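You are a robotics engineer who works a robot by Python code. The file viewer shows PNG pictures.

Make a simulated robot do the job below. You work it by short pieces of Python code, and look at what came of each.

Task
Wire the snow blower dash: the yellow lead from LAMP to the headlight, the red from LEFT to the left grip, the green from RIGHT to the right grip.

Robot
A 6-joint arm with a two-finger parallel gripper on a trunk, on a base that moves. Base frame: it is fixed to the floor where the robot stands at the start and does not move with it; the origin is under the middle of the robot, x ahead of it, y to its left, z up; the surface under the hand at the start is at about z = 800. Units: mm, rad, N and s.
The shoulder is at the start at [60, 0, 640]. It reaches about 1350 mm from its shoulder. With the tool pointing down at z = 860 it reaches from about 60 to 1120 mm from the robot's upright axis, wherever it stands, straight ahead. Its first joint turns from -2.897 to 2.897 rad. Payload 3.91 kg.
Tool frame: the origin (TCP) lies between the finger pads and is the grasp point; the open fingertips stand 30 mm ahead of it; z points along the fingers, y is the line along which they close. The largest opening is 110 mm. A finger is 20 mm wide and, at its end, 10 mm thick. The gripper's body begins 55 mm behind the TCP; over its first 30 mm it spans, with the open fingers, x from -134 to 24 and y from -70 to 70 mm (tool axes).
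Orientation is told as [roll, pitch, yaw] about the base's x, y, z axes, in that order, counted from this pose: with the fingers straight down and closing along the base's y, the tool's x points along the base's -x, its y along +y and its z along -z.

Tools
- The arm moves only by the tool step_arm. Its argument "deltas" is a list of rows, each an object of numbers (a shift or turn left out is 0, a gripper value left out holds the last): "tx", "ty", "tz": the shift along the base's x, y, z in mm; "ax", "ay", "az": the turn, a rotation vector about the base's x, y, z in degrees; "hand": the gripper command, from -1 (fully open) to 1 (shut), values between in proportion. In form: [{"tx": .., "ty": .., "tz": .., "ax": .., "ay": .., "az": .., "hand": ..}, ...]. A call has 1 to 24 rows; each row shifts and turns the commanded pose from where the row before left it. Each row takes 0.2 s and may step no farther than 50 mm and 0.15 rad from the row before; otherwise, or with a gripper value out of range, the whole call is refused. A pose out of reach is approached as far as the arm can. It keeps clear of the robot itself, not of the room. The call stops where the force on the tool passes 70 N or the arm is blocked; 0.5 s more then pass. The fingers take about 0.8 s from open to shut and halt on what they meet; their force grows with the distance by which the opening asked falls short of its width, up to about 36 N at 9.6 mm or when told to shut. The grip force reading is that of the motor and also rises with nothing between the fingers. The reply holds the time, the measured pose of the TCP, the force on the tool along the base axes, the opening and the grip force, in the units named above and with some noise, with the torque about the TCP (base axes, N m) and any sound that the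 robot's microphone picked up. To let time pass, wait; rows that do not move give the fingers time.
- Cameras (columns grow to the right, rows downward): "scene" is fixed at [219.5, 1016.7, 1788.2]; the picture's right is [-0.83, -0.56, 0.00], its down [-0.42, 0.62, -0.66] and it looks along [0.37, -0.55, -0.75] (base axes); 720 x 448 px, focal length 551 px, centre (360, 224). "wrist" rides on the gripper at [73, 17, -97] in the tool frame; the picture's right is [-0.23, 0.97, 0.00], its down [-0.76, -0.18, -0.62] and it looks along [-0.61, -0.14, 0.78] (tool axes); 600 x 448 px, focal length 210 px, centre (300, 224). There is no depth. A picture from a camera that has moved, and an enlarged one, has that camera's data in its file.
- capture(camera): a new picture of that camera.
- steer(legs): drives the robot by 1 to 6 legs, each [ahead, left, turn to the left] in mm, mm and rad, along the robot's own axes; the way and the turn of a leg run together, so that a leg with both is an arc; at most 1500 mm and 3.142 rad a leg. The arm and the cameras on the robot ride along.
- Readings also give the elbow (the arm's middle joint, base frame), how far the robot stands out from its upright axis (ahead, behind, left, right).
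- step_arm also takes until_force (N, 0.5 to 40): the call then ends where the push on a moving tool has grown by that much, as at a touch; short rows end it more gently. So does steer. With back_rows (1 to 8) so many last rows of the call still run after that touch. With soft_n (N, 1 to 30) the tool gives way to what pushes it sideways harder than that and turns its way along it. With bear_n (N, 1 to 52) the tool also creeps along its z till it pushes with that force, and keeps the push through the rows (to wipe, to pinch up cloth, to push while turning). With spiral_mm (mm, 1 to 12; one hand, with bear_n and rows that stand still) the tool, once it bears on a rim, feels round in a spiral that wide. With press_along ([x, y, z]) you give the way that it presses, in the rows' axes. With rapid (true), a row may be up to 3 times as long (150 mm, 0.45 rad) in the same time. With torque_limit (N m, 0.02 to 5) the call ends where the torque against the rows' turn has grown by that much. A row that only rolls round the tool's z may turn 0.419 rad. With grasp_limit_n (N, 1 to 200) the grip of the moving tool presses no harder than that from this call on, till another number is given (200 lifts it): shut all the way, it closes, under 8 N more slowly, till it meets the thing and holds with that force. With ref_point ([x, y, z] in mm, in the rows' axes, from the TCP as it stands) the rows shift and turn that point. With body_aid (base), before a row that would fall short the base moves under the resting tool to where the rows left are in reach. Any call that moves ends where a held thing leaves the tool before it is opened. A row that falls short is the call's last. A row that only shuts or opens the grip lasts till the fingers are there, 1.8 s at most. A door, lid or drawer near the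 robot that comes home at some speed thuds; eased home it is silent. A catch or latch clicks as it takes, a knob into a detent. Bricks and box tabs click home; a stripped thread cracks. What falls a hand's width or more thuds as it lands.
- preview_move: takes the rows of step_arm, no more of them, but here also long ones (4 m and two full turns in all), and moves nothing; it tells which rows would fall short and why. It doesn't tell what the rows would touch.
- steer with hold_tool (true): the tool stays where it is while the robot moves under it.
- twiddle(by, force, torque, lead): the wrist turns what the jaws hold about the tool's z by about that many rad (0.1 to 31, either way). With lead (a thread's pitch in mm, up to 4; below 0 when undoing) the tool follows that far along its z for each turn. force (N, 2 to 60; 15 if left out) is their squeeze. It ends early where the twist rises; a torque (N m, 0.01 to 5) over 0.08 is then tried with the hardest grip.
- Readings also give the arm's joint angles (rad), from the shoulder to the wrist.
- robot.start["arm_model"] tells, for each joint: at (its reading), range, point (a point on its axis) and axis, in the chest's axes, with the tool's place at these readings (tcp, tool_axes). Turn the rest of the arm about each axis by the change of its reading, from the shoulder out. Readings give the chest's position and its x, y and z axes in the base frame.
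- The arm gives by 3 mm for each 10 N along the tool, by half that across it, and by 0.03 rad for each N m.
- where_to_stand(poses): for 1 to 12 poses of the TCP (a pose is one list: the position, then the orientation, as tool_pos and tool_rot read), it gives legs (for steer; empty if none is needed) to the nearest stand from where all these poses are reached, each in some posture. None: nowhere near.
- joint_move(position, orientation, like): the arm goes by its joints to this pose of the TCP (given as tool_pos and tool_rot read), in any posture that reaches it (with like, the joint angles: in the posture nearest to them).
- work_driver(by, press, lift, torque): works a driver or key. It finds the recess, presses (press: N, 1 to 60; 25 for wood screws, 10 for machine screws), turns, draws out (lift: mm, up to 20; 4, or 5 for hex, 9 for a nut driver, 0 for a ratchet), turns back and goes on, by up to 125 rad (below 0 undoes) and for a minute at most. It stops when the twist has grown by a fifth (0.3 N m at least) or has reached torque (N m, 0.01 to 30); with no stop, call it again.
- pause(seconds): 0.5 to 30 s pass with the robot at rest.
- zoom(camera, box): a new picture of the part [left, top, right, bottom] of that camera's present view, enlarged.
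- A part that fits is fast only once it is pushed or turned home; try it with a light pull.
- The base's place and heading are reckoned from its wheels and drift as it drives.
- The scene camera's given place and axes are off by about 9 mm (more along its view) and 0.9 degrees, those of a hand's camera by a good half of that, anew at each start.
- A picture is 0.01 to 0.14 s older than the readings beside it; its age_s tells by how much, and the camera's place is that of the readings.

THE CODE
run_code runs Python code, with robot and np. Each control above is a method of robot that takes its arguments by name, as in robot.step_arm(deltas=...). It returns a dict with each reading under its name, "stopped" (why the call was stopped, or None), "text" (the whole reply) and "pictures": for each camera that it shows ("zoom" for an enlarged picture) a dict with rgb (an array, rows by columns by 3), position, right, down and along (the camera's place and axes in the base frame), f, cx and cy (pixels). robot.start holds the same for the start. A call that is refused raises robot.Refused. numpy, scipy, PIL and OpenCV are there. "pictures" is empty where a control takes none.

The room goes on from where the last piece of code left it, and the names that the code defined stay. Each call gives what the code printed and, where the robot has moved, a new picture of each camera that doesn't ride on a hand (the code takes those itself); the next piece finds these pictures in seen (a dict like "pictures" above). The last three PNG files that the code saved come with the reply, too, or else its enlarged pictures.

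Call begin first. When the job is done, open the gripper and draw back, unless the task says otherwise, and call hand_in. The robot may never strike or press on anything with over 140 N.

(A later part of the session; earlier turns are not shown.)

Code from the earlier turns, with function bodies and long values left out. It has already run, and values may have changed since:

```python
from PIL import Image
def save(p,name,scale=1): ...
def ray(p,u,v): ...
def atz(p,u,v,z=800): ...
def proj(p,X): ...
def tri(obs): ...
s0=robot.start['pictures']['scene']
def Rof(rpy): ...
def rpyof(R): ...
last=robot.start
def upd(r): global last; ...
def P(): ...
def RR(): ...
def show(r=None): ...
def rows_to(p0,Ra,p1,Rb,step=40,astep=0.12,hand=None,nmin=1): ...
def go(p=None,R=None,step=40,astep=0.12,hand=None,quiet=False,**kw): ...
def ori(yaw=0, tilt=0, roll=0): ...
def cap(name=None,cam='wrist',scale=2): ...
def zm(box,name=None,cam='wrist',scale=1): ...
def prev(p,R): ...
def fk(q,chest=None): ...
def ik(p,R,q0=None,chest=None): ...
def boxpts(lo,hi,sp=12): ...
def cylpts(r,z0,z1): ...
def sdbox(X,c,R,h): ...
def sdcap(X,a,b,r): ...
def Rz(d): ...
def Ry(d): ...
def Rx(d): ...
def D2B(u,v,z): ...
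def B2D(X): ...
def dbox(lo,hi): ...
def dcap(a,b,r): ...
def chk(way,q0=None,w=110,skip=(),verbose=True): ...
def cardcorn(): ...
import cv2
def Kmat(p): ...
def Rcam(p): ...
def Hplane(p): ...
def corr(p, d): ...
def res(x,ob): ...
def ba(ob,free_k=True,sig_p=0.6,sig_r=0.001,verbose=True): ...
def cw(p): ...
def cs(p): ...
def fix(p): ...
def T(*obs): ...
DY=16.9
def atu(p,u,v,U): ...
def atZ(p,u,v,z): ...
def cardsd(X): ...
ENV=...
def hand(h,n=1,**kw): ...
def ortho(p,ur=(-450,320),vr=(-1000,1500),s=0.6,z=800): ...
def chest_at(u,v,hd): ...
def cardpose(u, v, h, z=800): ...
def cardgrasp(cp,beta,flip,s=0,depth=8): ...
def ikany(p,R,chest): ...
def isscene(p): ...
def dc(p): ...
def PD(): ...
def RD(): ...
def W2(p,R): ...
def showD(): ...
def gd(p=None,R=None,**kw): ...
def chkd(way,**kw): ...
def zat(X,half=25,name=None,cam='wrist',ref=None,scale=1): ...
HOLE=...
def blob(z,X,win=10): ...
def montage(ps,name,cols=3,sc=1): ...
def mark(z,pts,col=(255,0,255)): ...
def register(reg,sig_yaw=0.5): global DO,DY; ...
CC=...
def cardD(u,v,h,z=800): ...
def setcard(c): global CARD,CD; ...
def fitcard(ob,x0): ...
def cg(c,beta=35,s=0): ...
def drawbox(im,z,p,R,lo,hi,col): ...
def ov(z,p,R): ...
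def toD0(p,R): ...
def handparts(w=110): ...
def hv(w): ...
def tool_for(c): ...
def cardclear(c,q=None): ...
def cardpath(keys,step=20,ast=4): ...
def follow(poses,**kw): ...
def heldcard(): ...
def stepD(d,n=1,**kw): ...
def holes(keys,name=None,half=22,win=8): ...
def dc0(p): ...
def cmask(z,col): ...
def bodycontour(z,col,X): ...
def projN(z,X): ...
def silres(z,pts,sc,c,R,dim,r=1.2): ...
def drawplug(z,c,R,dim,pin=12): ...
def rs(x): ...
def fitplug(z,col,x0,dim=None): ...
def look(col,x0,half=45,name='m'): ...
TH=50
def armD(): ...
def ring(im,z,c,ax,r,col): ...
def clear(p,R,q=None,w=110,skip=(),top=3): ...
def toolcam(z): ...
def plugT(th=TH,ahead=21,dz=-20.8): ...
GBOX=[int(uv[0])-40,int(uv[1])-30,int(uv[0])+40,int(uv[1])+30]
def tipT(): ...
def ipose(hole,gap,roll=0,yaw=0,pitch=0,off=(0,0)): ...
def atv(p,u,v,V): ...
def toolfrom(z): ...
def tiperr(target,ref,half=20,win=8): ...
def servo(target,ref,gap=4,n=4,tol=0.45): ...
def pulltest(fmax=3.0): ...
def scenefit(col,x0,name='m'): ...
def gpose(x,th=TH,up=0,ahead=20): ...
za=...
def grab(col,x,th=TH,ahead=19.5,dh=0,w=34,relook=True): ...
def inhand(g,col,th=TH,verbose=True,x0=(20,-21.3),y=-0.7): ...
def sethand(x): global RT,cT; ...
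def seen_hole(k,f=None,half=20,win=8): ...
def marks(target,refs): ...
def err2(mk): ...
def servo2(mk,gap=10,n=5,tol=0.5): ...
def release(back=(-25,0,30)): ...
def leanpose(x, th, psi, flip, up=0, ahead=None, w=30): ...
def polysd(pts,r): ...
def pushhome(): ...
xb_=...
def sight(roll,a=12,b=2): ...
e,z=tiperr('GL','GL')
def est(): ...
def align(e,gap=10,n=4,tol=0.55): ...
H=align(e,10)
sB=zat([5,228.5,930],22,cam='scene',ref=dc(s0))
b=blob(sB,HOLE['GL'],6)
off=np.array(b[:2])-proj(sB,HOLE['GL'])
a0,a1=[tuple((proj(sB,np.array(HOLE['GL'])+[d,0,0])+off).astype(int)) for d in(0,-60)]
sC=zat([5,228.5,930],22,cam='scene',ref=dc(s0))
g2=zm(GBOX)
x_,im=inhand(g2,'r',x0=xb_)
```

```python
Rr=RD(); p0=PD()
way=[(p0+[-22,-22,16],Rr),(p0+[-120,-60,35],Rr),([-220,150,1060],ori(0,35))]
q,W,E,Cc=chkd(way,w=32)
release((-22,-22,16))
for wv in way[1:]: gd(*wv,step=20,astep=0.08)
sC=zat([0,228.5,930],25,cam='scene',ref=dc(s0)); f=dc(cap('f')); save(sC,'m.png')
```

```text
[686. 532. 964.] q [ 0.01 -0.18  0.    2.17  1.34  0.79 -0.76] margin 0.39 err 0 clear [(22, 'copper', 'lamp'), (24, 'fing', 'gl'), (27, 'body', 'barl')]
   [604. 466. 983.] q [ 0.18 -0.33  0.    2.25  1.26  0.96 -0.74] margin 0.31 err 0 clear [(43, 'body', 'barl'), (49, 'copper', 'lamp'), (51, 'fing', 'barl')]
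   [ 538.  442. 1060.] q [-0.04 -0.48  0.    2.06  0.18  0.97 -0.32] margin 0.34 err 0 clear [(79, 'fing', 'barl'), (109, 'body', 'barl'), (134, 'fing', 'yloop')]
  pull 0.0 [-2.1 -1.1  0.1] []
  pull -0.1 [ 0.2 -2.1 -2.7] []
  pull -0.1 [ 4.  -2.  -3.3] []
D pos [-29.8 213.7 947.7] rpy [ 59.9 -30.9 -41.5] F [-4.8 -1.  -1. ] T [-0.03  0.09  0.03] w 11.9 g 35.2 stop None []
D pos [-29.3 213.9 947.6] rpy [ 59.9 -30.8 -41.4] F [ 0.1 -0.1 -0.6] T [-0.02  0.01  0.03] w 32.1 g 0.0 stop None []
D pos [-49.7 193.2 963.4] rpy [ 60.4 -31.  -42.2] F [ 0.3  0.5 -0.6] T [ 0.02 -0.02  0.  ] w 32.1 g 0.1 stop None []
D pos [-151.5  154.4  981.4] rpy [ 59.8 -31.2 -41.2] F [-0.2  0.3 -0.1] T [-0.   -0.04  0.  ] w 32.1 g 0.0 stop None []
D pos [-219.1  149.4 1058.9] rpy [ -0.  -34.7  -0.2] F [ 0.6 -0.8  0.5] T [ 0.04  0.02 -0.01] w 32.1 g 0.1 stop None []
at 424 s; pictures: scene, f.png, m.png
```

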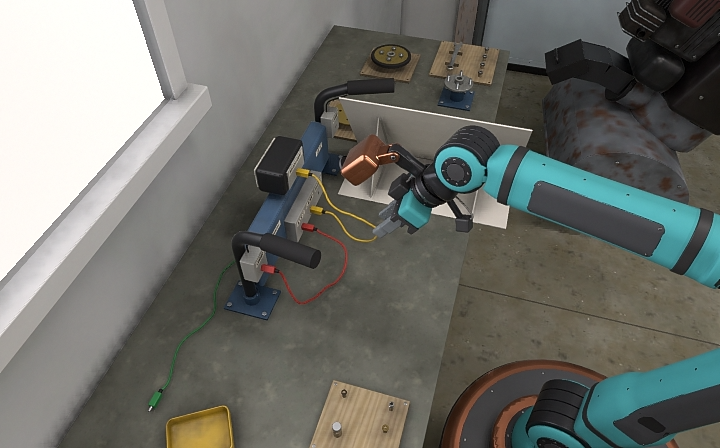

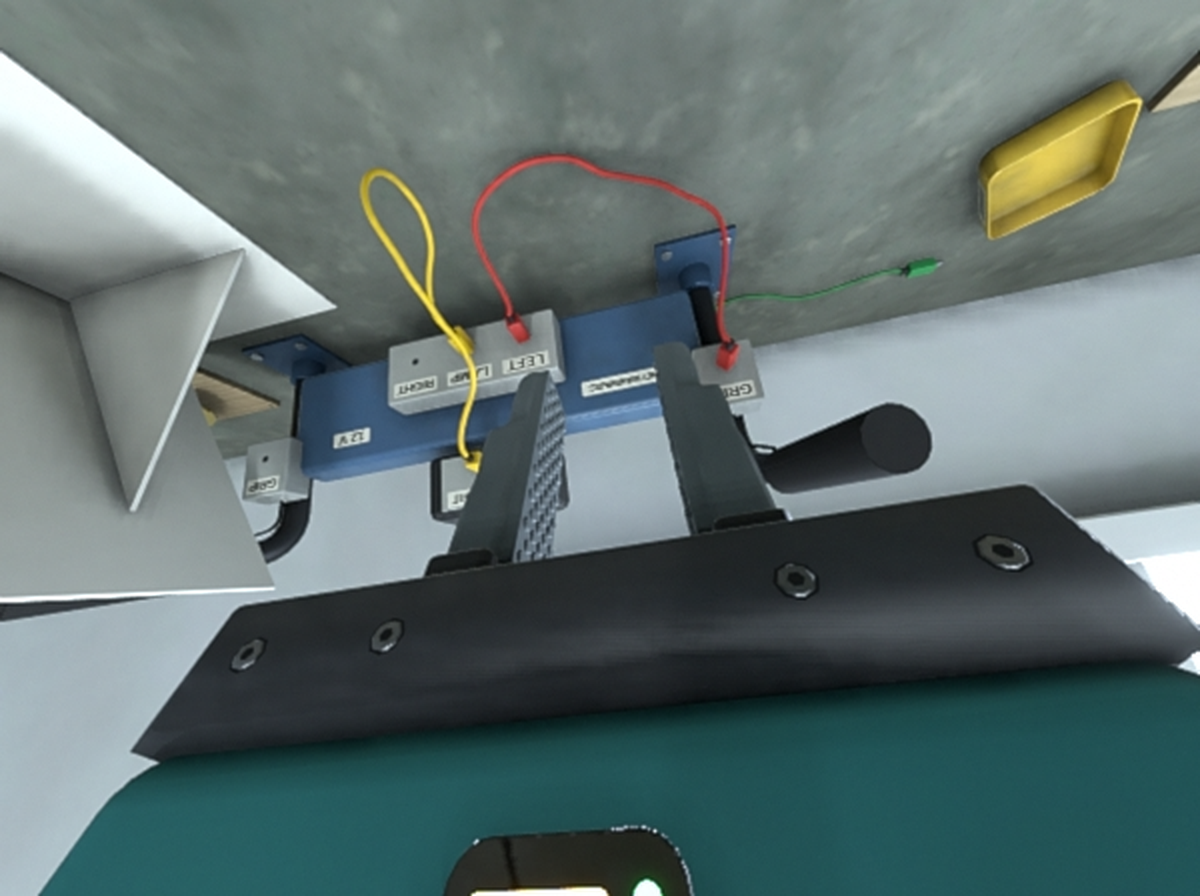

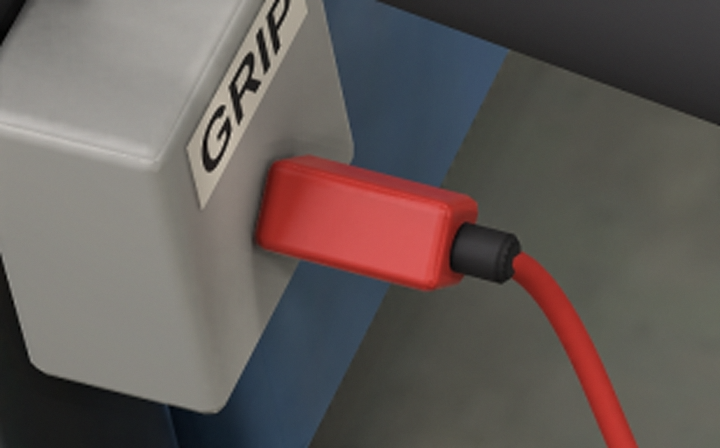

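```python
s2=dc(seen['scene'])
RL=[np.array([-36,55,867.])]+[tri([(f,a/2,b/2),(s2,c,d)])[0] for a,b,c,d in [(477,215,341,243),(555,159,346,275),(712,205,302,303)]]+[np.array([-25,228,928.])]
print(np.array(RL))
print('stud board',[atz(dc(za),0,0,800)][:0],atz(f,1150/2,110/2,800))
ENV['rloop']=polysd(np.array(RL),5); ENV['rplug2']=dbox([-25,220,921],[12,237,939])
sB=dc(zm([320,60,580,260],cam='scene'))
Image.fromarray(mark(sB,[CD['o']+CD['R']@v for v in CC.values()])).save('m.png')
p,R=tool_for(CD); zt=R[:,2]
way=[([-280,-60,1140],R),(p-zt*60,R),(p,R)]
q,_,_,_=chkd(way,w=45)
keys=[[*CD['uvh'],800],[*CD['uvh'],820],[-300,-205,90,825],[-390,-160,78,825],[-410,-100,45,825],[-370,10,20,825],[-330,100,5,822],[-292,134,0,812]]
cs_=cardpath(keys)
for i,c in enumerate(cs_):
    q,e,m=ik(*W2(*tool_for(c)),q)
    if i%2==0 or i==len(cs_)-1: print(c['uvh'],m,e,cardclear(c,q),clear(*W2(*tool_for(c)),q,5,skip=('card',),top=1))
```

```text
[[ -36.     55.    867.  ]
 [ -92.61   55.88  828.49]
 [-125.7   130.05  830.02]
 [ -65.06  231.96  841.52]
 [ -25.    228.    928.  ]]
stud board [] [ -4.8  588.16 800.  ]
   [ 543.  224. 1140.] q [ 0.4  -0.45  0.    1.94  0.08  0.88 -0.91] margin 0.52 err 0 clear [(90, 'fing', 'card'), (150, 'body', 'card'), (150, 'cam', 'card')]
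   [ 582.  145. 1097.] q [ 0.55 -0.34  0.    1.94  0.23  0.78 -1.13] margin 0.62 err 0 clear [(20, 'fing', 'card'), (60, 'cam', 'card'), (70, 'body', 'card')]
   [ 622.  132. 1055.] q [ 0.52 -0.27  0.    1.97  0.23  0.69 -1.13] margin 0.6 err 0 clear [(11, 'cam', 'card'), (19, 'fing', 'card'), (21, 'body', 'card')]
[-231.34 -223.52   90.23] 0.62 0.1 [(18, 'pull'), (23, 'footr')] [(102, 'fing', 'barr')]
[-248.51 -218.89   90.17] 0.62 0.0 [(24, 'pull'), (32, 'barr')] [(120, 'fing', 'barr')]
[-282.84 -209.63   90.06] 0.58 0.0 [(34, 'pull'), (45, 'pull2')] [(154, 'fing', 'barr')]
[-315.  -197.5   88. ] 0.55 0.0 [(39, 'pull'), (50, 'pull2')] [(186, 'fing', 'barr')]
[-345.  -182.5   84. ] 0.52 0.0 [(40, 'pull'), (51, 'pull2')] [(217, 'fing', 'barr')]
[-375.  -167.5   80. ] 0.49 0.0 [(41, 'pull'), (52, 'pull2')] [(223, 'upper', 'bench')]
[-392.22 -153.33   74.33] 0.47 0.0 [(37, 'pull'), (48, 'pull2')] [(223, 'upper', 'bench')]
[-396.67 -140.     67.  ] 0.47 0.0 [(30, 'pull'), (40, 'pull2')] [(223, 'upper', 'bench')]
[-401.11 -126.67   59.67] 0.47 0.0 [(25, 'pull'), (35, 'pull2')] [(223, 'upper', 'bench')]
[-405.56 -113.33   52.33] 0.47 0.0 [(24, 'pull'), (33, 'pull2')] [(223, 'upper', 'bench')]
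[-410. -100.   45.] 0.48 0.0 [(25, 'pull'), (35, 'pull2')] [(223, 'upper', 'bench')]
[-398.57  -68.57   37.86] 0.49 0.0 [(48, 'pull'), (62, 'pull2')] [(223, 'upper', 'bench')]
[-387.14  -37.14   30.71] 0.51 0.0 [(79, 'pull'), (83, 'arm')] [(223, 'upper', 'bench')]
[-375.71   -5.71   23.57] 0.47 0.0 [(84, 'arm'), (109, 'yloop')] [(200, 'wrist', 'barl')]
[-362.   28.   17.] 0.35 0.0 [(85, 'arm'), (90, 'yloop')] [(171, 'wrist', 'barl')]
[-346.   64.   11.] 0.24 0.0 [(69, 'board'), (72, 'yloop')] [(141, 'body', 'barl')]
[-330.  100.    5.] 0.14 0.0 [(39, 'board'), (60, 'yloop')] [(109, 'body', 'barl')]
[-304.67  122.67    1.67] 0.1 0.0 [(22, 'board'), (43, 'yloop')] [(77, 'body', 'barl')]
[-292.  134.    0.] 0.09 0.0 [(13, 'board'), (39, 'yloop')] [(63, 'body', 'barl')]
at 424 s; pictures: m.png
```

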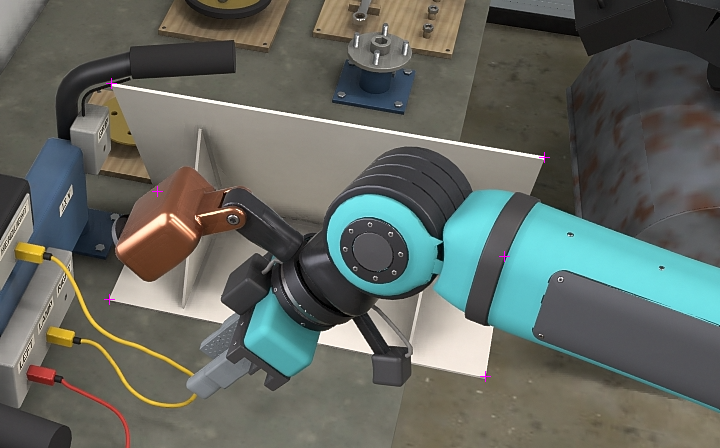

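```python
gd(*way[0],step=25,astep=0.08,hand=hv(45)); gd(*way[1],step=15)
f=dc(cap()); im=mark(f,[CD['o']+CD['R']@[152,s,262.5] for s in(40,20,0,-50,-209.7)])
Image.fromarray(im).resize((1200,896),Image.LANCZOS).save('m.png')
```

```text
D pos [-278.9  -61.  1140.1] rpy [-35.4 -29.7  19.4] F [-0.5  0.1  1.1] T [ 0.02  0.02 -0.03] w 44.9 g 0.1 stop None []
D pos [-269.  -144.5 1097.4] rpy [-35.1 -29.7  19.8] F [-0.1 -0.4  0.1] T [0.02 0.02 0.02] w 44.9 g 0.1 stop None []
at 429 s; pictures: scene, m.png
```

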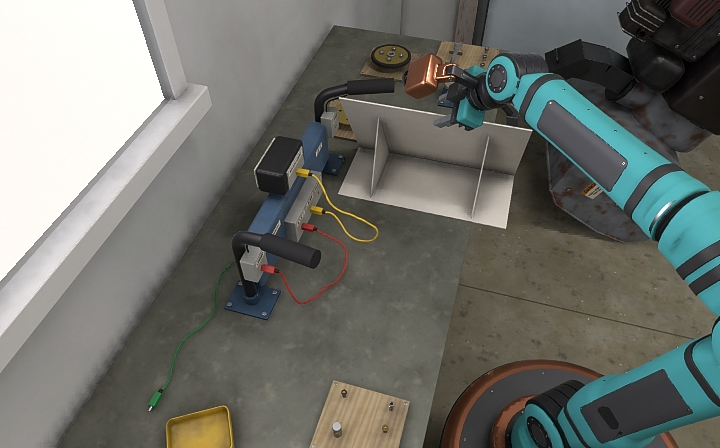

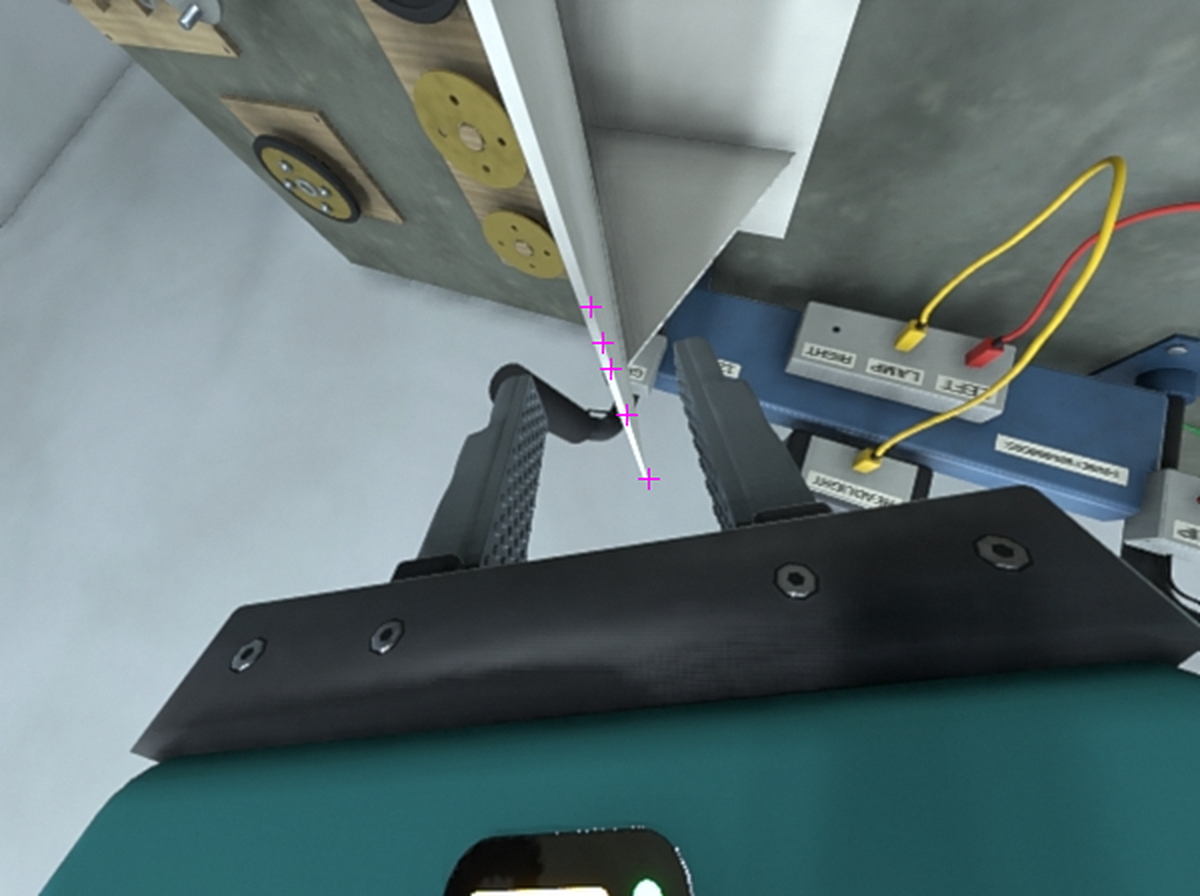

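```python
r=gd(p-R[:,1]*1.0,R,step=15,until_force=6)
r=upd(robot.step_arm(deltas=[dict(hand=hv(w)) for w in (32,22,14,10,6)]+[dict(hand=1)]*2)); showD()
upd(robot.pause(seconds=0.6))
if 1.5<last['gripper_width']<4:
    pg,Rg=PD(),RD(); zgrab=pg[2]
    gd(pg+[0,0,18],step=5); upd(robot.pause(seconds=0.8)); showD()
    f3=dc(cap())
    c=heldcard(); sB=dc(zm([320,60,580,260],cam='scene'))
    montage([f3,mark(sB,[c['o']+c['R']@v for v in CC.values()])],'m',2)
```

```text
D pos [-227.6 -171.4 1055.2] rpy [-35.  -29.6  19.4] F [-0.2 -0.   0.6] T [ 0.03  0.01 -0.01] w 44.9 g 0.1 stop None []
D pos [-227.8 -171.1 1054.7] rpy [-35.  -30.   19.3] F [-0.   0.5  0.9] T [ 0.07 -0.08 -0.01] w 2.9 g 36.1 stop None []
D pos [-229.  -172.3 1075.1] rpy [-35.  -30.1  19.4] F [ 0.7  0.4 -2.4] T [ 0.14 -0.03  0.02] w 2.9 g 35.8 stop None []
D pos [-228.7 -172.7 1076.6] rpy [-35.3 -29.6  19.5] F [-0.4 -0.4 -2.6] T [ 0.17 -0.07  0.  ] w 2.9 g 36.0 stop None []
at 438 s; pictures: scene, m.png
```

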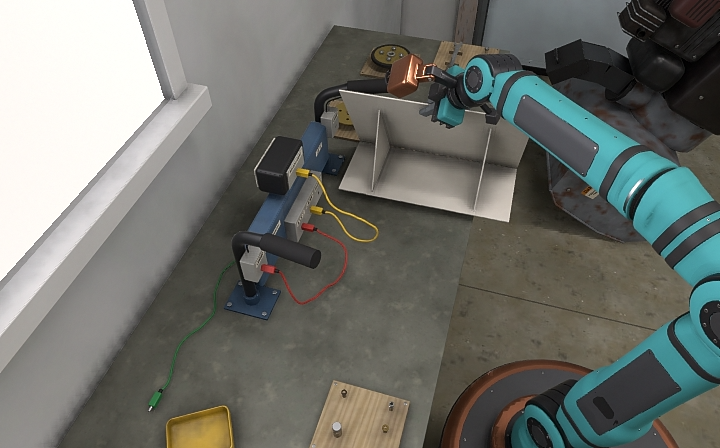

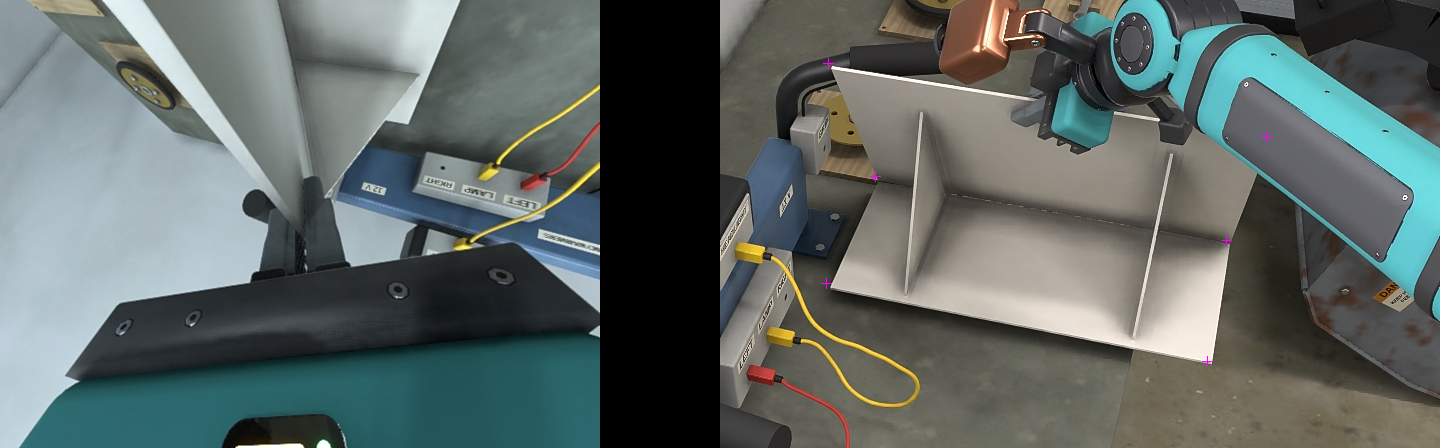

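```python
REL=(Rg.T@(CD['o']-pg),Rg.T@CD['R'])
cs_=cardpath(keys[1:])
r=follow([tool_for(c) for c in cs_])
c=heldcard(); print([(k,(c['o']+c['R']@v).round(0).tolist()) for k,v in CC.items()])
sB=dc(zm([290,150,530,440],cam='scene')); f=dc(cap())
Image.fromarray(mark(sB,[c['o']+c['R']@v for v in CC.values()])).resize((1440,896),Image.LANCZOS).save('m.png')
```

```text
D pos [-241.1  129.6 1065.6] rpy [-35.1 -30.3 -70.6] F [ 0.2  0.4 -2.2] T [-0.04 -0.17 -0.01] w 2.9 g 36.2 stop None []
[('TL', [-238.0, 343.0, 1073.0]), ('TR', [-236.0, -76.0, 1075.0]), ('BL', [-389.0, 341.0, 813.0]), ('BR', [-387.0, -78.0, 815.0]), ('KL', [-198.0, 342.0, 811.0]), ('KR', [-196.0, -77.0, 812.0])]
at 445 s; pictures: scene, m.png
```

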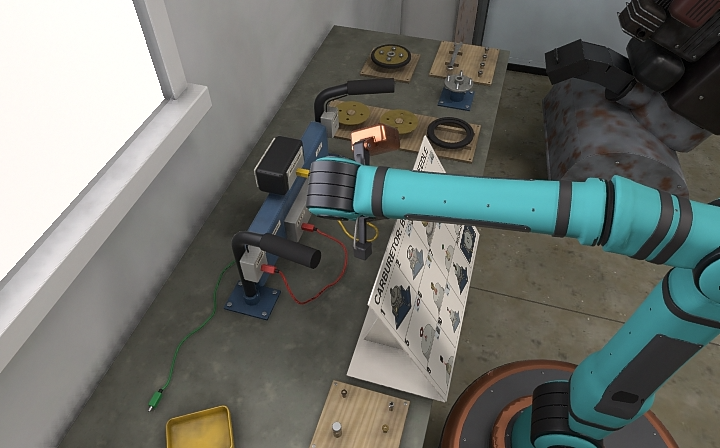

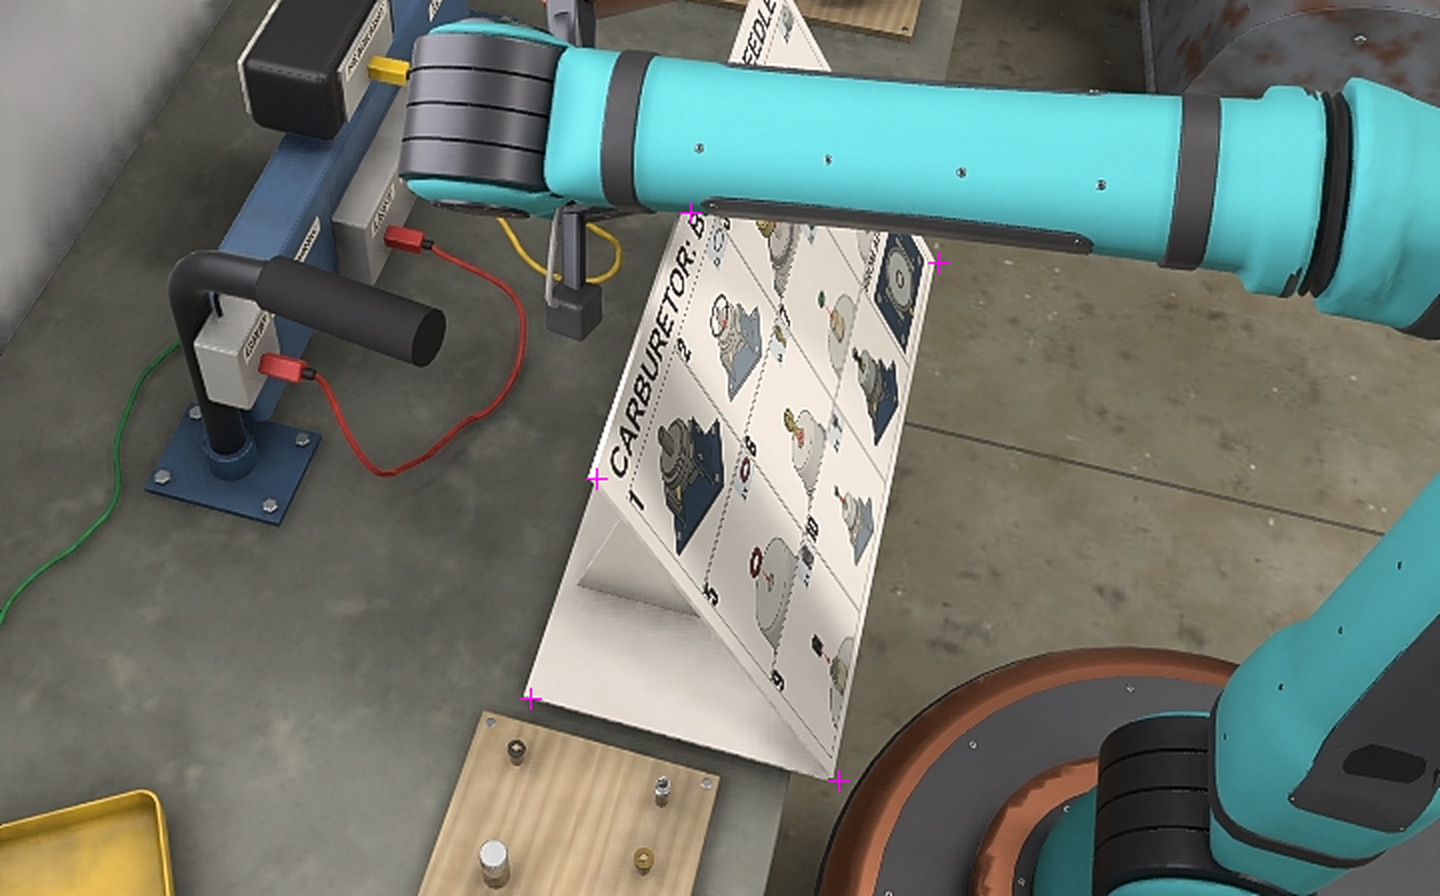

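```python
stepD([0,4,-4],2)
def setdown():
    r=stepD([0,0,-(PD()[2]-zgrab)-4],10,until_force=3); upd(robot.pause(seconds=0.6)); showD()
    return r
r=setdown()
c=heldcard(); print([(k,(c['o']+c['R']@v).round(0).tolist()) for k,v in CC.items()])
if abs(PD()[2]-zgrab)<2.5:
    r=upd(robot.step_arm(deltas=[dict(hand=hv(w)) for w in (5,10,20,35,50,60,60)])); showD()
    ctr=c['o']+c['R']@[95.5,0,0]; setcard(cardD(ctr[0]+2,ctr[1],np.degrees(np.arctan2(c['R'][1,0],c['R'][0,0])))); print(CD['uvh'])
    R=RD(); zt=R[:,2]
    way=[(PD()-zt*25,Ry(-6)@R),(PD()-zt*60,Ry(-15)@R),(PD()+[10,60,110],ori(-50,15))]
    q,W,E,Cc=chkd(way,w=60)
```

```text
D pos [-241.   133.1 1061.4] rpy [-35.1 -30.3 -70.6] F [ 0.   0.4 -2.9] T [-0.   -0.11  0.02] w 2.9 g 35.3 stop None []
D pos [-241.9  132.7 1055.8] rpy [-35.2 -30.3 -70.6] F [0.4 0.1 0.3] T [ 0.69  0.05 -0.21] w 2.9 g 36.2 stop stopped in row 9: the force on the tool changed by as much as was asked; the commanded pose now lies on the row's line, as far along as the tool got []
D pos [-241.9  132.7 1055.9] rpy [-35.3 -30.3 -70.6] F [0.3 0.3 1.3] T [ 0.67  0.03 -0.21] w 2.9 g 36.3 stop None []
[('TL', [-239.0, 346.0, 1063.0]), ('TR', [-237.0, -73.0, 1065.0]), ('BL', [-390.0, 345.0, 804.0]), ('BR', [-389.0, -75.0, 806.0]), ('KL', [-199.0, 345.0, 800.0]), ('KR', [-198.0, -74.0, 803.0])]
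D pos [-240.8  133.3 1054. ] rpy [-34.7 -30.1 -70.9] F [ 0.7 -0.5 -0.2] T [ 0.01  0.02 -0.04] w 59.5 g 0.2 stop None []
[-291.95  135.1     0.19]
   [ 528.  437. 1072.] q [-0.37 -0.19  0.    1.86 -0.62  1.87  1.44] margin 0.12 err 0 clear [(20, 'cam', 'card'), (26, 'fing', 'card'), (30, 'body', 'card')]
   [ 536.  460. 1097.] q [-0.41 -0.21  0.    1.81 -0.6   1.82  1.53] margin 0.16 err 0 clear [(19, 'fing', 'card'), (59, 'cam', 'card'), (67, 'body', 'card')]
   [ 515.  480. 1164.] q [-0.3  -0.33  0.    1.72 -0.2   1.59  0.85] margin 0.23 err 0 clear [(24, 'fing', 'card'), (68, 'cam', 'card'), (76, 'body', 'card')]
at 452 s; pictures: scene
```

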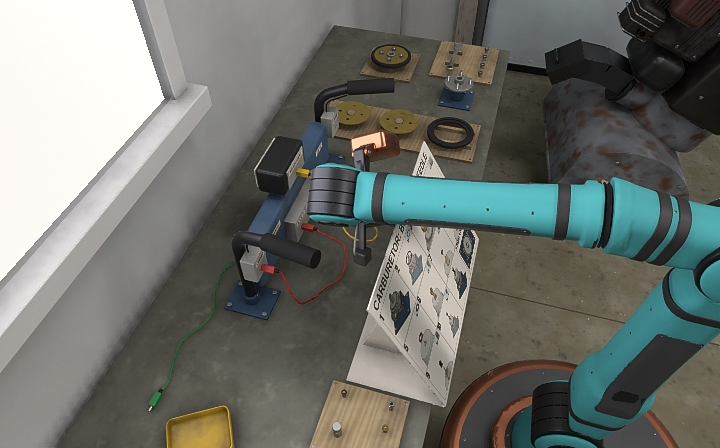

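```python
for wv in way: gd(*wv,step=15,astep=0.06)
sB=dc(zm([320,130,530,420],'sB',cam='scene',scale=1.5))
G1=np.array([133.6,485.5,89.4])
def vpose(x,up=0,th=0): return np.array([x[0],x[1],831.5+up]),ori(x[2],th)
way=[([-150,330,1200],ori(0,10)),([60,470,1150],Rz(80)@Rx(-10)@ori(0,0)),vpose(G1,120),vpose(G1,40)]
q,W,E,Cc=chkd(way,w=34); chkd([vpose(G1)],q0=q,w=34,skip=(('fing','bench'),))
```

```text
D pos [-229.9  148.6 1071.9] rpy [-28.1 -32.2 -74.2] F [-0.2  0.3  0.1] T [-0.01 -0.03  0.02] w 59.5 g 0.0 stop None []
D pos [-216.1  168.4 1097.3] rpy [-17.9 -33.6 -79.9] F [ 0.   0.4 -0.3] T [-0.02  0.03  0.02] w 59.5 g 0.1 stop None []
D pos [-231.5  192.4 1163.3] rpy [ -0.1 -15.3 -50.4] F [-0.5  0.5 -0.7] T [ 0.03 -0.01 -0.02] w 59.5 g 0.1 stop None []
   [ 551.  635. 1200.] q [-0.51 -0.17  0.    1.51 -0.04  1.63  0.2 ] margin 0.38 err 0 clear [(71, 'fing', 'card'), (114, 'fing', 'barl'), (150, 'body', 'card')]
   [ 710.  831. 1150.] q [-0.65  0.23  0.    1.16 -0.09  1.6  -1.06] margin 0.38 err 0 clear [(108, 'fing', 'barl'), (145, 'fing', 'card'), (181, 'body', 'barl')]
   [776. 867. 952.] q [-0.62  0.39  0.    1.29 -0.    1.46 -1.25] margin 0.42 err 0 clear [(16, 'wrist', 'sill'), (25, 'fore', 'sill'), (27, 'flange', 'sill')]
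   [776. 867. 872.] q [-0.62  0.4   0.    1.42 -0.    1.32 -1.25] margin 0.58 err 0 clear [(13, 'fing', 'tray'), (17, 'wrist', 'sill'), (26, 'fore', 'sill')]
   [776. 867. 832.] q [-0.62  0.42  0.    1.47 -0.    1.25 -1.25] margin 0.72 err 0 clear [(1, 'fing', 'tray'), (20, 'upper', 'card'), (36, 'wrist', 'sill')]
at 457 s; pictures: scene, sB.png
```

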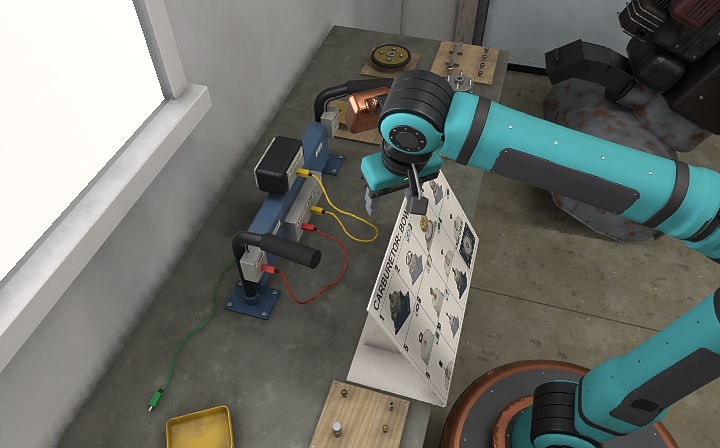

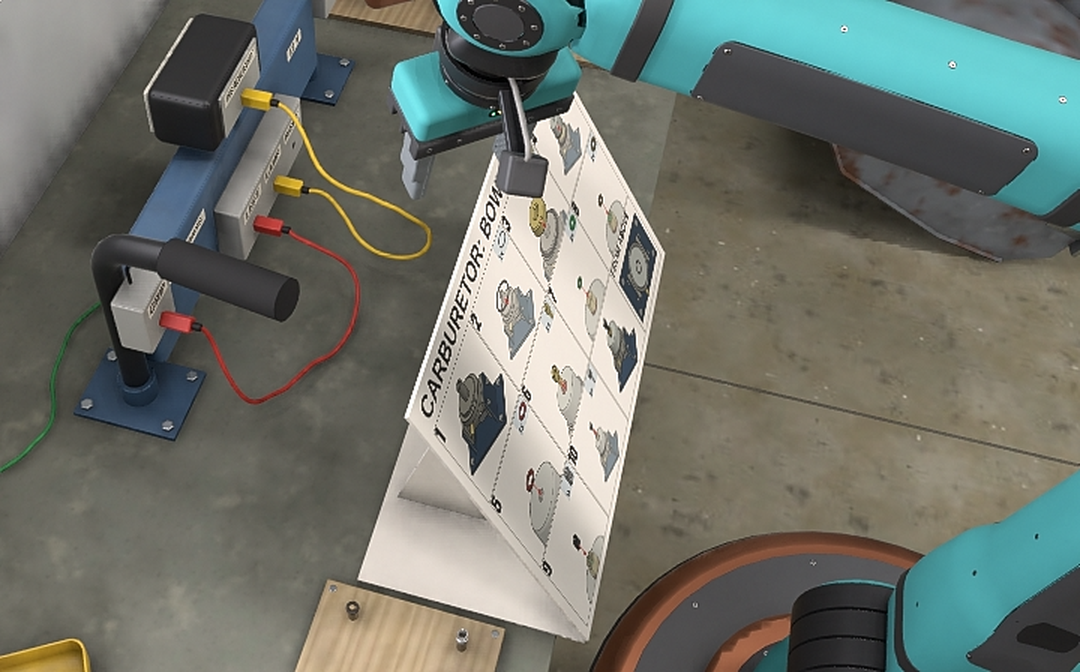

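```python
ENV['tray']=lambda X: sdbox(B2D(X),np.array([32,533,815.]),Rz(30),np.array([62,48,15.]))
pG,RG_=leanpose(G1,0,-5,0,w=30); print(pG)
way=[([-150,330,1200],ori(0,10)),([60,470,1150],Rz(80)@Rx(-10)@ori(0,0)),(pG+[-30,0,120],RG_),(pG+[-5,0,30],RG_)]
q,W,E,Cc=chkd(way,w=30); chkd([(pG,RG_)],q0=q,w=30,skip=(('fing','bench'),))
gd(*way[0],hand=hv(30),step=30); gd(*way[1],step=30); gd(*way[2],step=25); gd(*way[3],step=15)
G1,z=look('g',G1,45,'m'); f=dc(cap('f'))
```

```text
[131.25 485.52 832.89]
   [ 551.  635. 1200.] q [-0.51 -0.17  0.    1.51 -0.04  1.63  0.2 ] margin 0.38 err 0 clear [(71, 'fing', 'card'), (115, 'fing', 'barl'), (150, 'body', 'card')]
   [ 710.  831. 1150.] q [-0.65  0.23  0.    1.16 -0.09  1.6  -1.06] margin 0.38 err 0 clear [(109, 'fing', 'barl'), (145, 'fing', 'card'), (181, 'body', 'barl')]
   [745. 858. 953.] q [-0.64  0.3   0.    1.42 -0.03  1.34 -1.22] margin 0.44 err 0 clear [(57, 'body', 'sill'), (72, 'copper', 'sill'), (76, 'flange', 'sill')]
   [769. 865. 863.] q [-0.63  0.36  0.    1.49 -0.03  1.2  -1.23] margin 0.7 err 0 clear [(20, 'fing', 'tray'), (31, 'fing', 'bench'), (36, 'upper', 'card')]
   [774. 867. 833.] q [-0.62  0.38  0.    1.52 -0.03  1.16 -1.23] margin 0.83 err 0 clear [(18, 'fing', 'tray'), (25, 'upper', 'card'), (52, 'body', 'tray')]
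D pos [-149.5  331.2 1199.4] rpy [ 0.1 -9.7 -0.2] F [ 0.5 -0.6  0.2] T [-0.02  0.02 -0.01] w 29.4 g 0.1 stop None []
D pos [  58.2  470.1 1149.9] rpy [-9.9  0.  80.5] F [-0.2  0.5  0. ] T [ 0.02  0.02 -0.03] w 29.4 g 0.1 stop None []
D pos [100.3 485.6 952.9] rpy [-4.8  0.2 89.4] F [-0.2 -0.3 -0.3] T [ 0.03  0.   -0.02] w 29.4 g 0.0 stop None []
D pos [127.5 484.  862.9] rpy [-5.2 -0.5 89.2] F [-0.1 -0.1  0.1] T [0.01 0.04 0.  ] w 29.4 g 0.1 stop None []
plug [135.75 486.4   89.48] fit 0.22
at 467 s; pictures: scene, m.png, f.png
```

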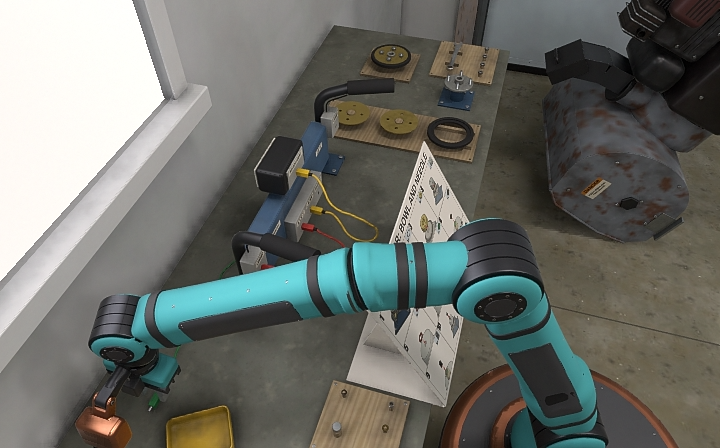

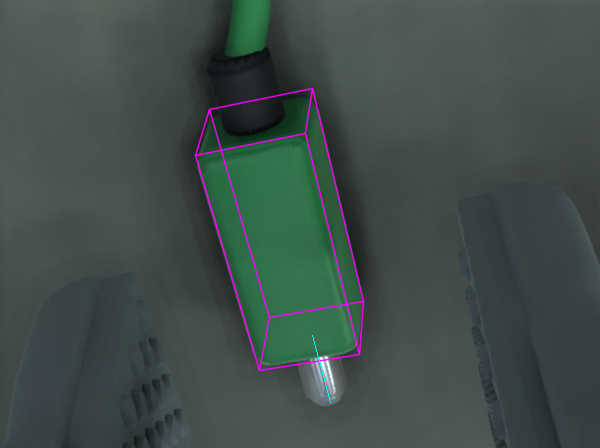

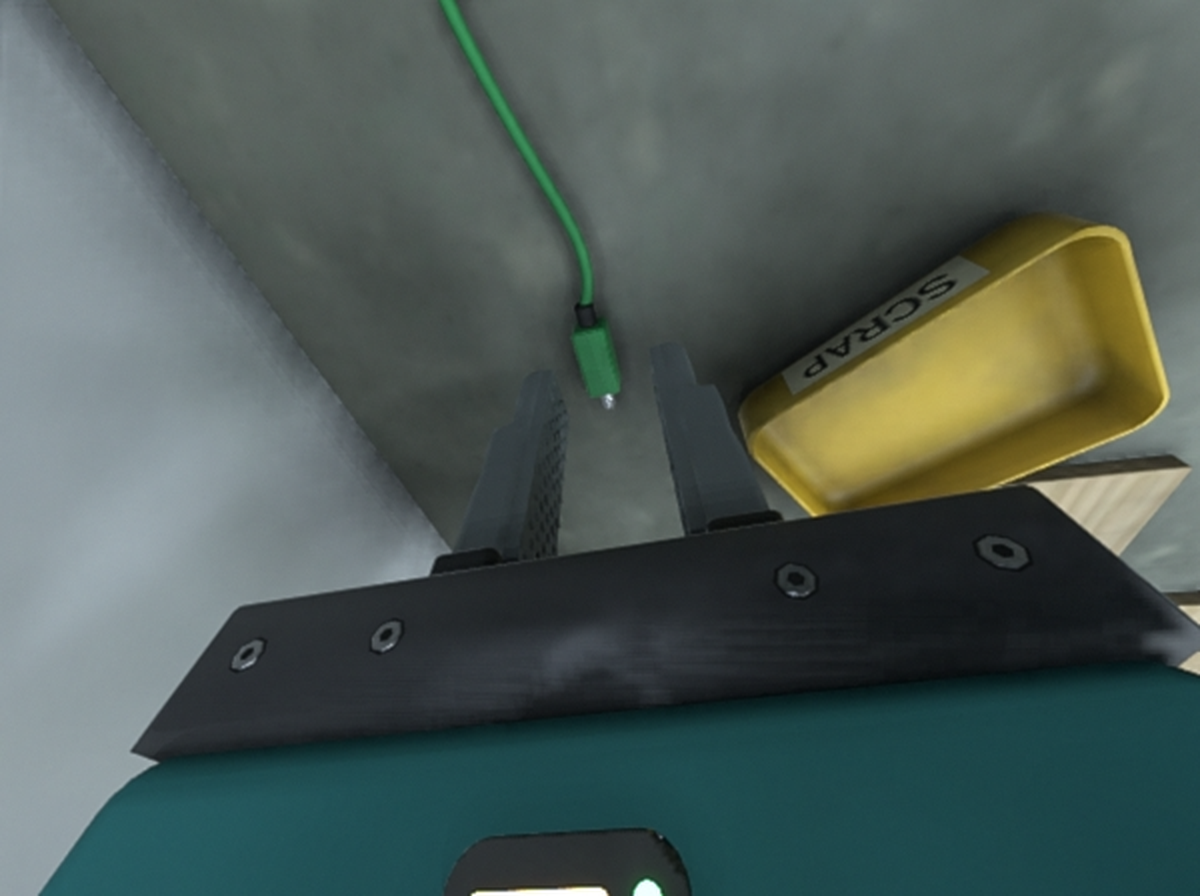

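```python
pG,RG_=leanpose(G1,0,-3,0,w=30)
gd(pG+[0,0,9],RG_,step=8)
r=stepD([0,0,-14],10,until_force=2.5); stepD([0,0,0.8],1)
r=upd(robot.step_arm(deltas=[dict(hand=hv(ww)) for ww in (24,20,16,13,10)]+[dict(hand=1)]*2)); showD()
gb=zm([255,150,355,225])
Rl=Rz(90)@Rx(-15)@ori(0,0)
way=[(PD()+[-3,0,25],RD()),([120,470,950],Rl),([115,450,1100],Rl),([110,450,1300],Rz(90)@Rx(-25)@ori(0,0))]
q,W,E,Cc=chkd(way,w=12)
if 11<last['gripper_width']<13 and W>0.05 and E<1:
    for wv in way:
        r=gd(*wv,step=12,until_force=4)
        if r['stopped']: break
    upd(robot.pause(seconds=1)); f=dc(cap()); montage([gb,f],'m',2)
```

```text
D pos [134.  487.6 841.8] rpy [-2.9  0.3 89.8] F [-0.2 -0.2  0.4] T [-0.01  0.03  0.  ] w 29.4 g 0.1 stop None []
D pos [135.1 486.9 831.4] rpy [-2.9  0.3 89.8] F [ 0.5  0.3 -0.2] T [-0.01 -0.03  0.02] w 29.4 g 0.0 stop stopped in row 10: the force on the tool changed by as much as was asked; the commanded pose now lies on the row's line, as far along as the tool got []
D pos [132.6 488.  832.2] rpy [-2.9  0.3 89.8] F [-0.3 -1.1 -0.2] T [-0.01  0.03  0.04] w 29.4 g 0.1 stop None []
D pos [133.8 486.6 832.2] rpy [-3.2  0.5 89.8] F [-1.  -0.7  3.2] T [-0.07  0.01  0.01] w 11.7 g 36.0 stop None []
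   [773. 867. 857.] q [-0.62  0.38  0.    1.48 -0.03  1.23 -1.24] margin 0.77 err 0.1 clear [(14, 'fing', 'bench'), (24, 'fing', 'tray'), (30, 'upper', 'card')]
   [768. 848. 950.] q [-0.62  0.26  0.    1.49 -0.09  1.14 -1.22] margin 0.8 err 0 clear [(35, 'fing', 'tray'), (42, 'wrist', 'sill'), (43, 'upper', 'card')]
   [ 769.  828. 1100.] q [-0.6   0.25  0.    1.23 -0.08  1.41 -1.27] margin 0.6 err 0 clear [(42, 'body', 'sill'), (60, 'copper', 'sill'), (73, 'flange', 'sill')]
   [ 764.  826. 1300.] q [-0.62  0.33  0.    0.74 -0.13  1.65 -1.3 ] margin 0.36 err 0 clear [(65, 'fing', 'sill'), (69, 'body', 'sill'), (78, 'body', 'window')]
D pos [131.3 487.4 857.5] rpy [-3.2  0.5 89.8] F [ 0.5 -0.3  0.7] T [-0.04  0.    0.01] w 11.7 g 35.8 stop None []
D pos [119.  469.8 950.2] rpy [-15.   -0.1  89.6] F [-0.7 -0.4  0. ] T [ 0.02  0.03 -0.01] w 11.7 g 35.4 stop None []
D pos [ 116.   449.4 1101.1] rpy [-14.9  -0.2  90.2] F [-0.8  0.7  0.3] T [-0.01 -0.03  0.01] w 11.7 g 35.7 stop None []
D pos [ 110.6  451.7 1299.2] rpy [-24.8  -0.2  89.9] F [-0.3  0.7 -0.6] T [0.   0.01 0.  ] w 11.7 g 35.8 stop None []
at 495 s; pictures: scene, m.png
```

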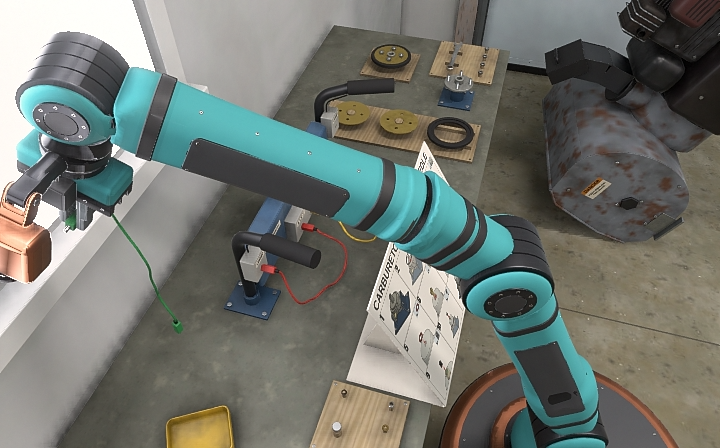

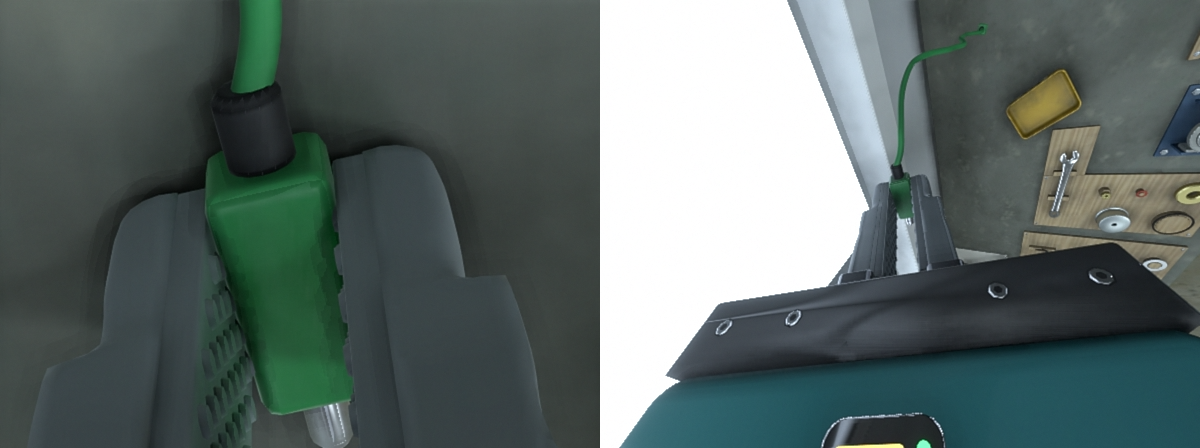

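```python
cT,RT=plugT(TH,22,-22); 
def chest_at(u,v,hd):
    b=D2B(u,v,0); R=Rz(DY+hd); return (b+R@[63,0,639],R)
def evalpose(p,R,ch,w=12,skip=()):
    global last
    o=ikany(*W2(p,R),ch)
    if o is None: return None
    sv=last; last=dict(last); last['chest position']=ch[0]; last['chest axes']=ch[1].T
    c=clear(*W2(p,R),o[0],w,skip=skip,top=2); last=sv
    return o[0][[3,4,5,6]].round(2).tolist(),o[1],c
for base in [(-760,-250),(-760,-400),(-820,-330)]:
    ch=chest_at(*base,-17); print(base)
    for nm,ps in [('R20',ipose('RIGHT',-10,20)),('R35',ipose('RIGHT',-10,35)),('R35b',ipose('RIGHT',60,35)),('GR-45',ipose('GR',-10,-45)),('GR-45b',ipose('GR',60,-45)),('GR75',ipose('GR',-10,75)),('GR75b',ipose('GR',80,75)),
        ('B',gpose([-130,-130,0])),('B2',gpose([-130,-130,30])),('A',gpose([-200,-280,-80])),('A2',gpose([-200,-280,-40]))]:
        print('  ',nm,evalpose(*ps,ch,skip=(('fing','jbox'),('fing','gr'),('fing','bench'),('cam','bench'))))
```

```text
(-760, -250)
   R20 ([2.1, -0.15, 0.15, 0.61], 0.47, [(1, 'fore', 'card'), (9, 'wrist', 'card')])
   R35 ([2.13, 1.42, 0.18, -0.79], 0.43, [(25, 'copper', 'dash'), (26, 'copper', 'gr')])
   R35b ([2.25, 1.4, 0.15, -0.75], 0.32, [(14, 'wrist', 'card'), (23, 'fore', 'card')])
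   GR-45 ([2.05, -1.35, 0.73, 0.81], 0.52, [(12, 'fore', 'card'), (17, 'body', 'barr')])
   GR-45b ([2.16, -1.34, 0.76, 0.82], 0.41, [(-8, 'wrist', 'card'), (-1, 'fore', 'card')])
   GR75 ([2.15, 1.83, 0.91, -0.82], 0.42, [(23, 'body', 'barr'), (28, 'fing', 'dash')])
   GR75b ([2.3, 1.8, 0.94, -0.81], 0.27, [(36, 'body', 'barr'), (49, 'body', 'pull2')])
   B ([2.35, -1.13, 0.28, 1.34], 0.22, [(2, 'wrist', 'card'), (10, 'fore', 'card')])
   B2 ([2.35, 1.17, 0.33, -1.41], 0.22, [(44, 'body', 'bench'), (59, 'body', 'card')])
   A ([2.22, -0.9, 1.3, 2.14], 0.35, [(-2, 'fore', 'card'), (5, 'wrist', 'card')])
   A2 ([2.41, -1.14, 0.77, 1.75], 0.16, [(39, 'fing', 'pull'), (43, 'wrist', 'card')])
(-760, -400)
   R20 ([1.98, -0.88, 0.28, 1.47], 0.58, [(12, 'fore', 'card'), (12, 'wrist', 'card')])
   R35 ([2.04, -0.97, 0.05, 1.73], 0.53, [(25, 'copper', 'dash'), (26, 'copper', 'gr')])
   R35b ([2.14, -1.37, 0.1, 2.17], 0.42, [(16, 'wrist', 'card'), (23, 'fore', 'card')])
   GR-45 ([1.94, -1.29, 0.94, 0.87], 0.63, [(17, 'body', 'barr'), (20, 'fore', 'card')])
   GR-45b ([2.05, -1.28, 0.99, 0.9], 0.52, [(-7, 'wrist', 'card'), (-1, 'fore', 'card')])
   GR75 ([2.16, 2.08, 0.69, -0.94], 0.4, [(23, 'body', 'barr'), (28, 'fing', 'dash')])
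   GR75b ([2.31, 2.09, 0.68, -0.95], 0.25, [(36, 'body', 'barr'), (49, 'body', 'pull2')])
   B ([2.23, -1.2, 0.5, 1.6], 0.33, [(3, 'wrist', 'card'), (10, 'fore', 'card')])
   B2 ([2.28, 0.58, 0.11, -0.63], 0.29, [(44, 'body', 'bench'), (59, 'body', 'card')])
   A ([2.1, -0.78, 1.46, 2.27], 0.47, [(4, 'wrist', 'card'), (6, 'fore', 'card')])
   A2 ([2.31, -1.06, 1.01, 1.93], 0.26, [(39, 'fing', 'pull'), (44, 'body', 'bench')])
(-820, -330)
   R20 ([1.94, -0.52, 0.2, 1.02], 0.63, [(6, 'fore', 'card'), (10, 'wrist', 'card')])
   R35 ([1.99, 1.16, 0.09, -0.47], 0.58, [(25, 'copper', 'dash'), (26, 'copper', 'gr')])
   R35b ([2.11, 1.18, 0.05, -0.47], 0.46, [(11, 'wrist', 'card'), (23, 'fore', 'card')])
   GR-45 ([1.89, -1.31, 0.81, 0.82], 0.67, [(16, 'fore', 'card'), (17, 'body', 'barr')])
   GR-45b ([2.01, -1.32, 0.85, 0.85], 0.55, [(-8, 'wrist', 'card'), (-1, 'fore', 'card')])
   GR75 ([2.06, 1.94, 0.78, -0.86], 0.51, [(23, 'body', 'barr'), (28, 'fing', 'dash')])
   GR75b ([2.22, 1.95, 0.79, -0.87], 0.35, [(36, 'body', 'barr'), (49, 'body', 'pull2')])
   B ([2.21, -1.19, 0.37, 1.46], 0.36, [(3, 'wrist', 'card'), (10, 'fore', 'card')])
   B2 ([2.22, 1.08, 0.22, -1.24], 0.34, [(44, 'body', 'bench'), (59, 'body', 'card')])
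   A ([2.06, -0.86, 1.37, 2.18], 0.5, [(2, 'fore', 'card'), (5, 'wrist', 'card')])
   A2 ([2.28, -1.12, 0.86, 1.84], 0.29, [(39, 'fing', 'pull'), (44, 'body', 'bench')])
at 495 s; pictures: none, as the robot has not moved
```

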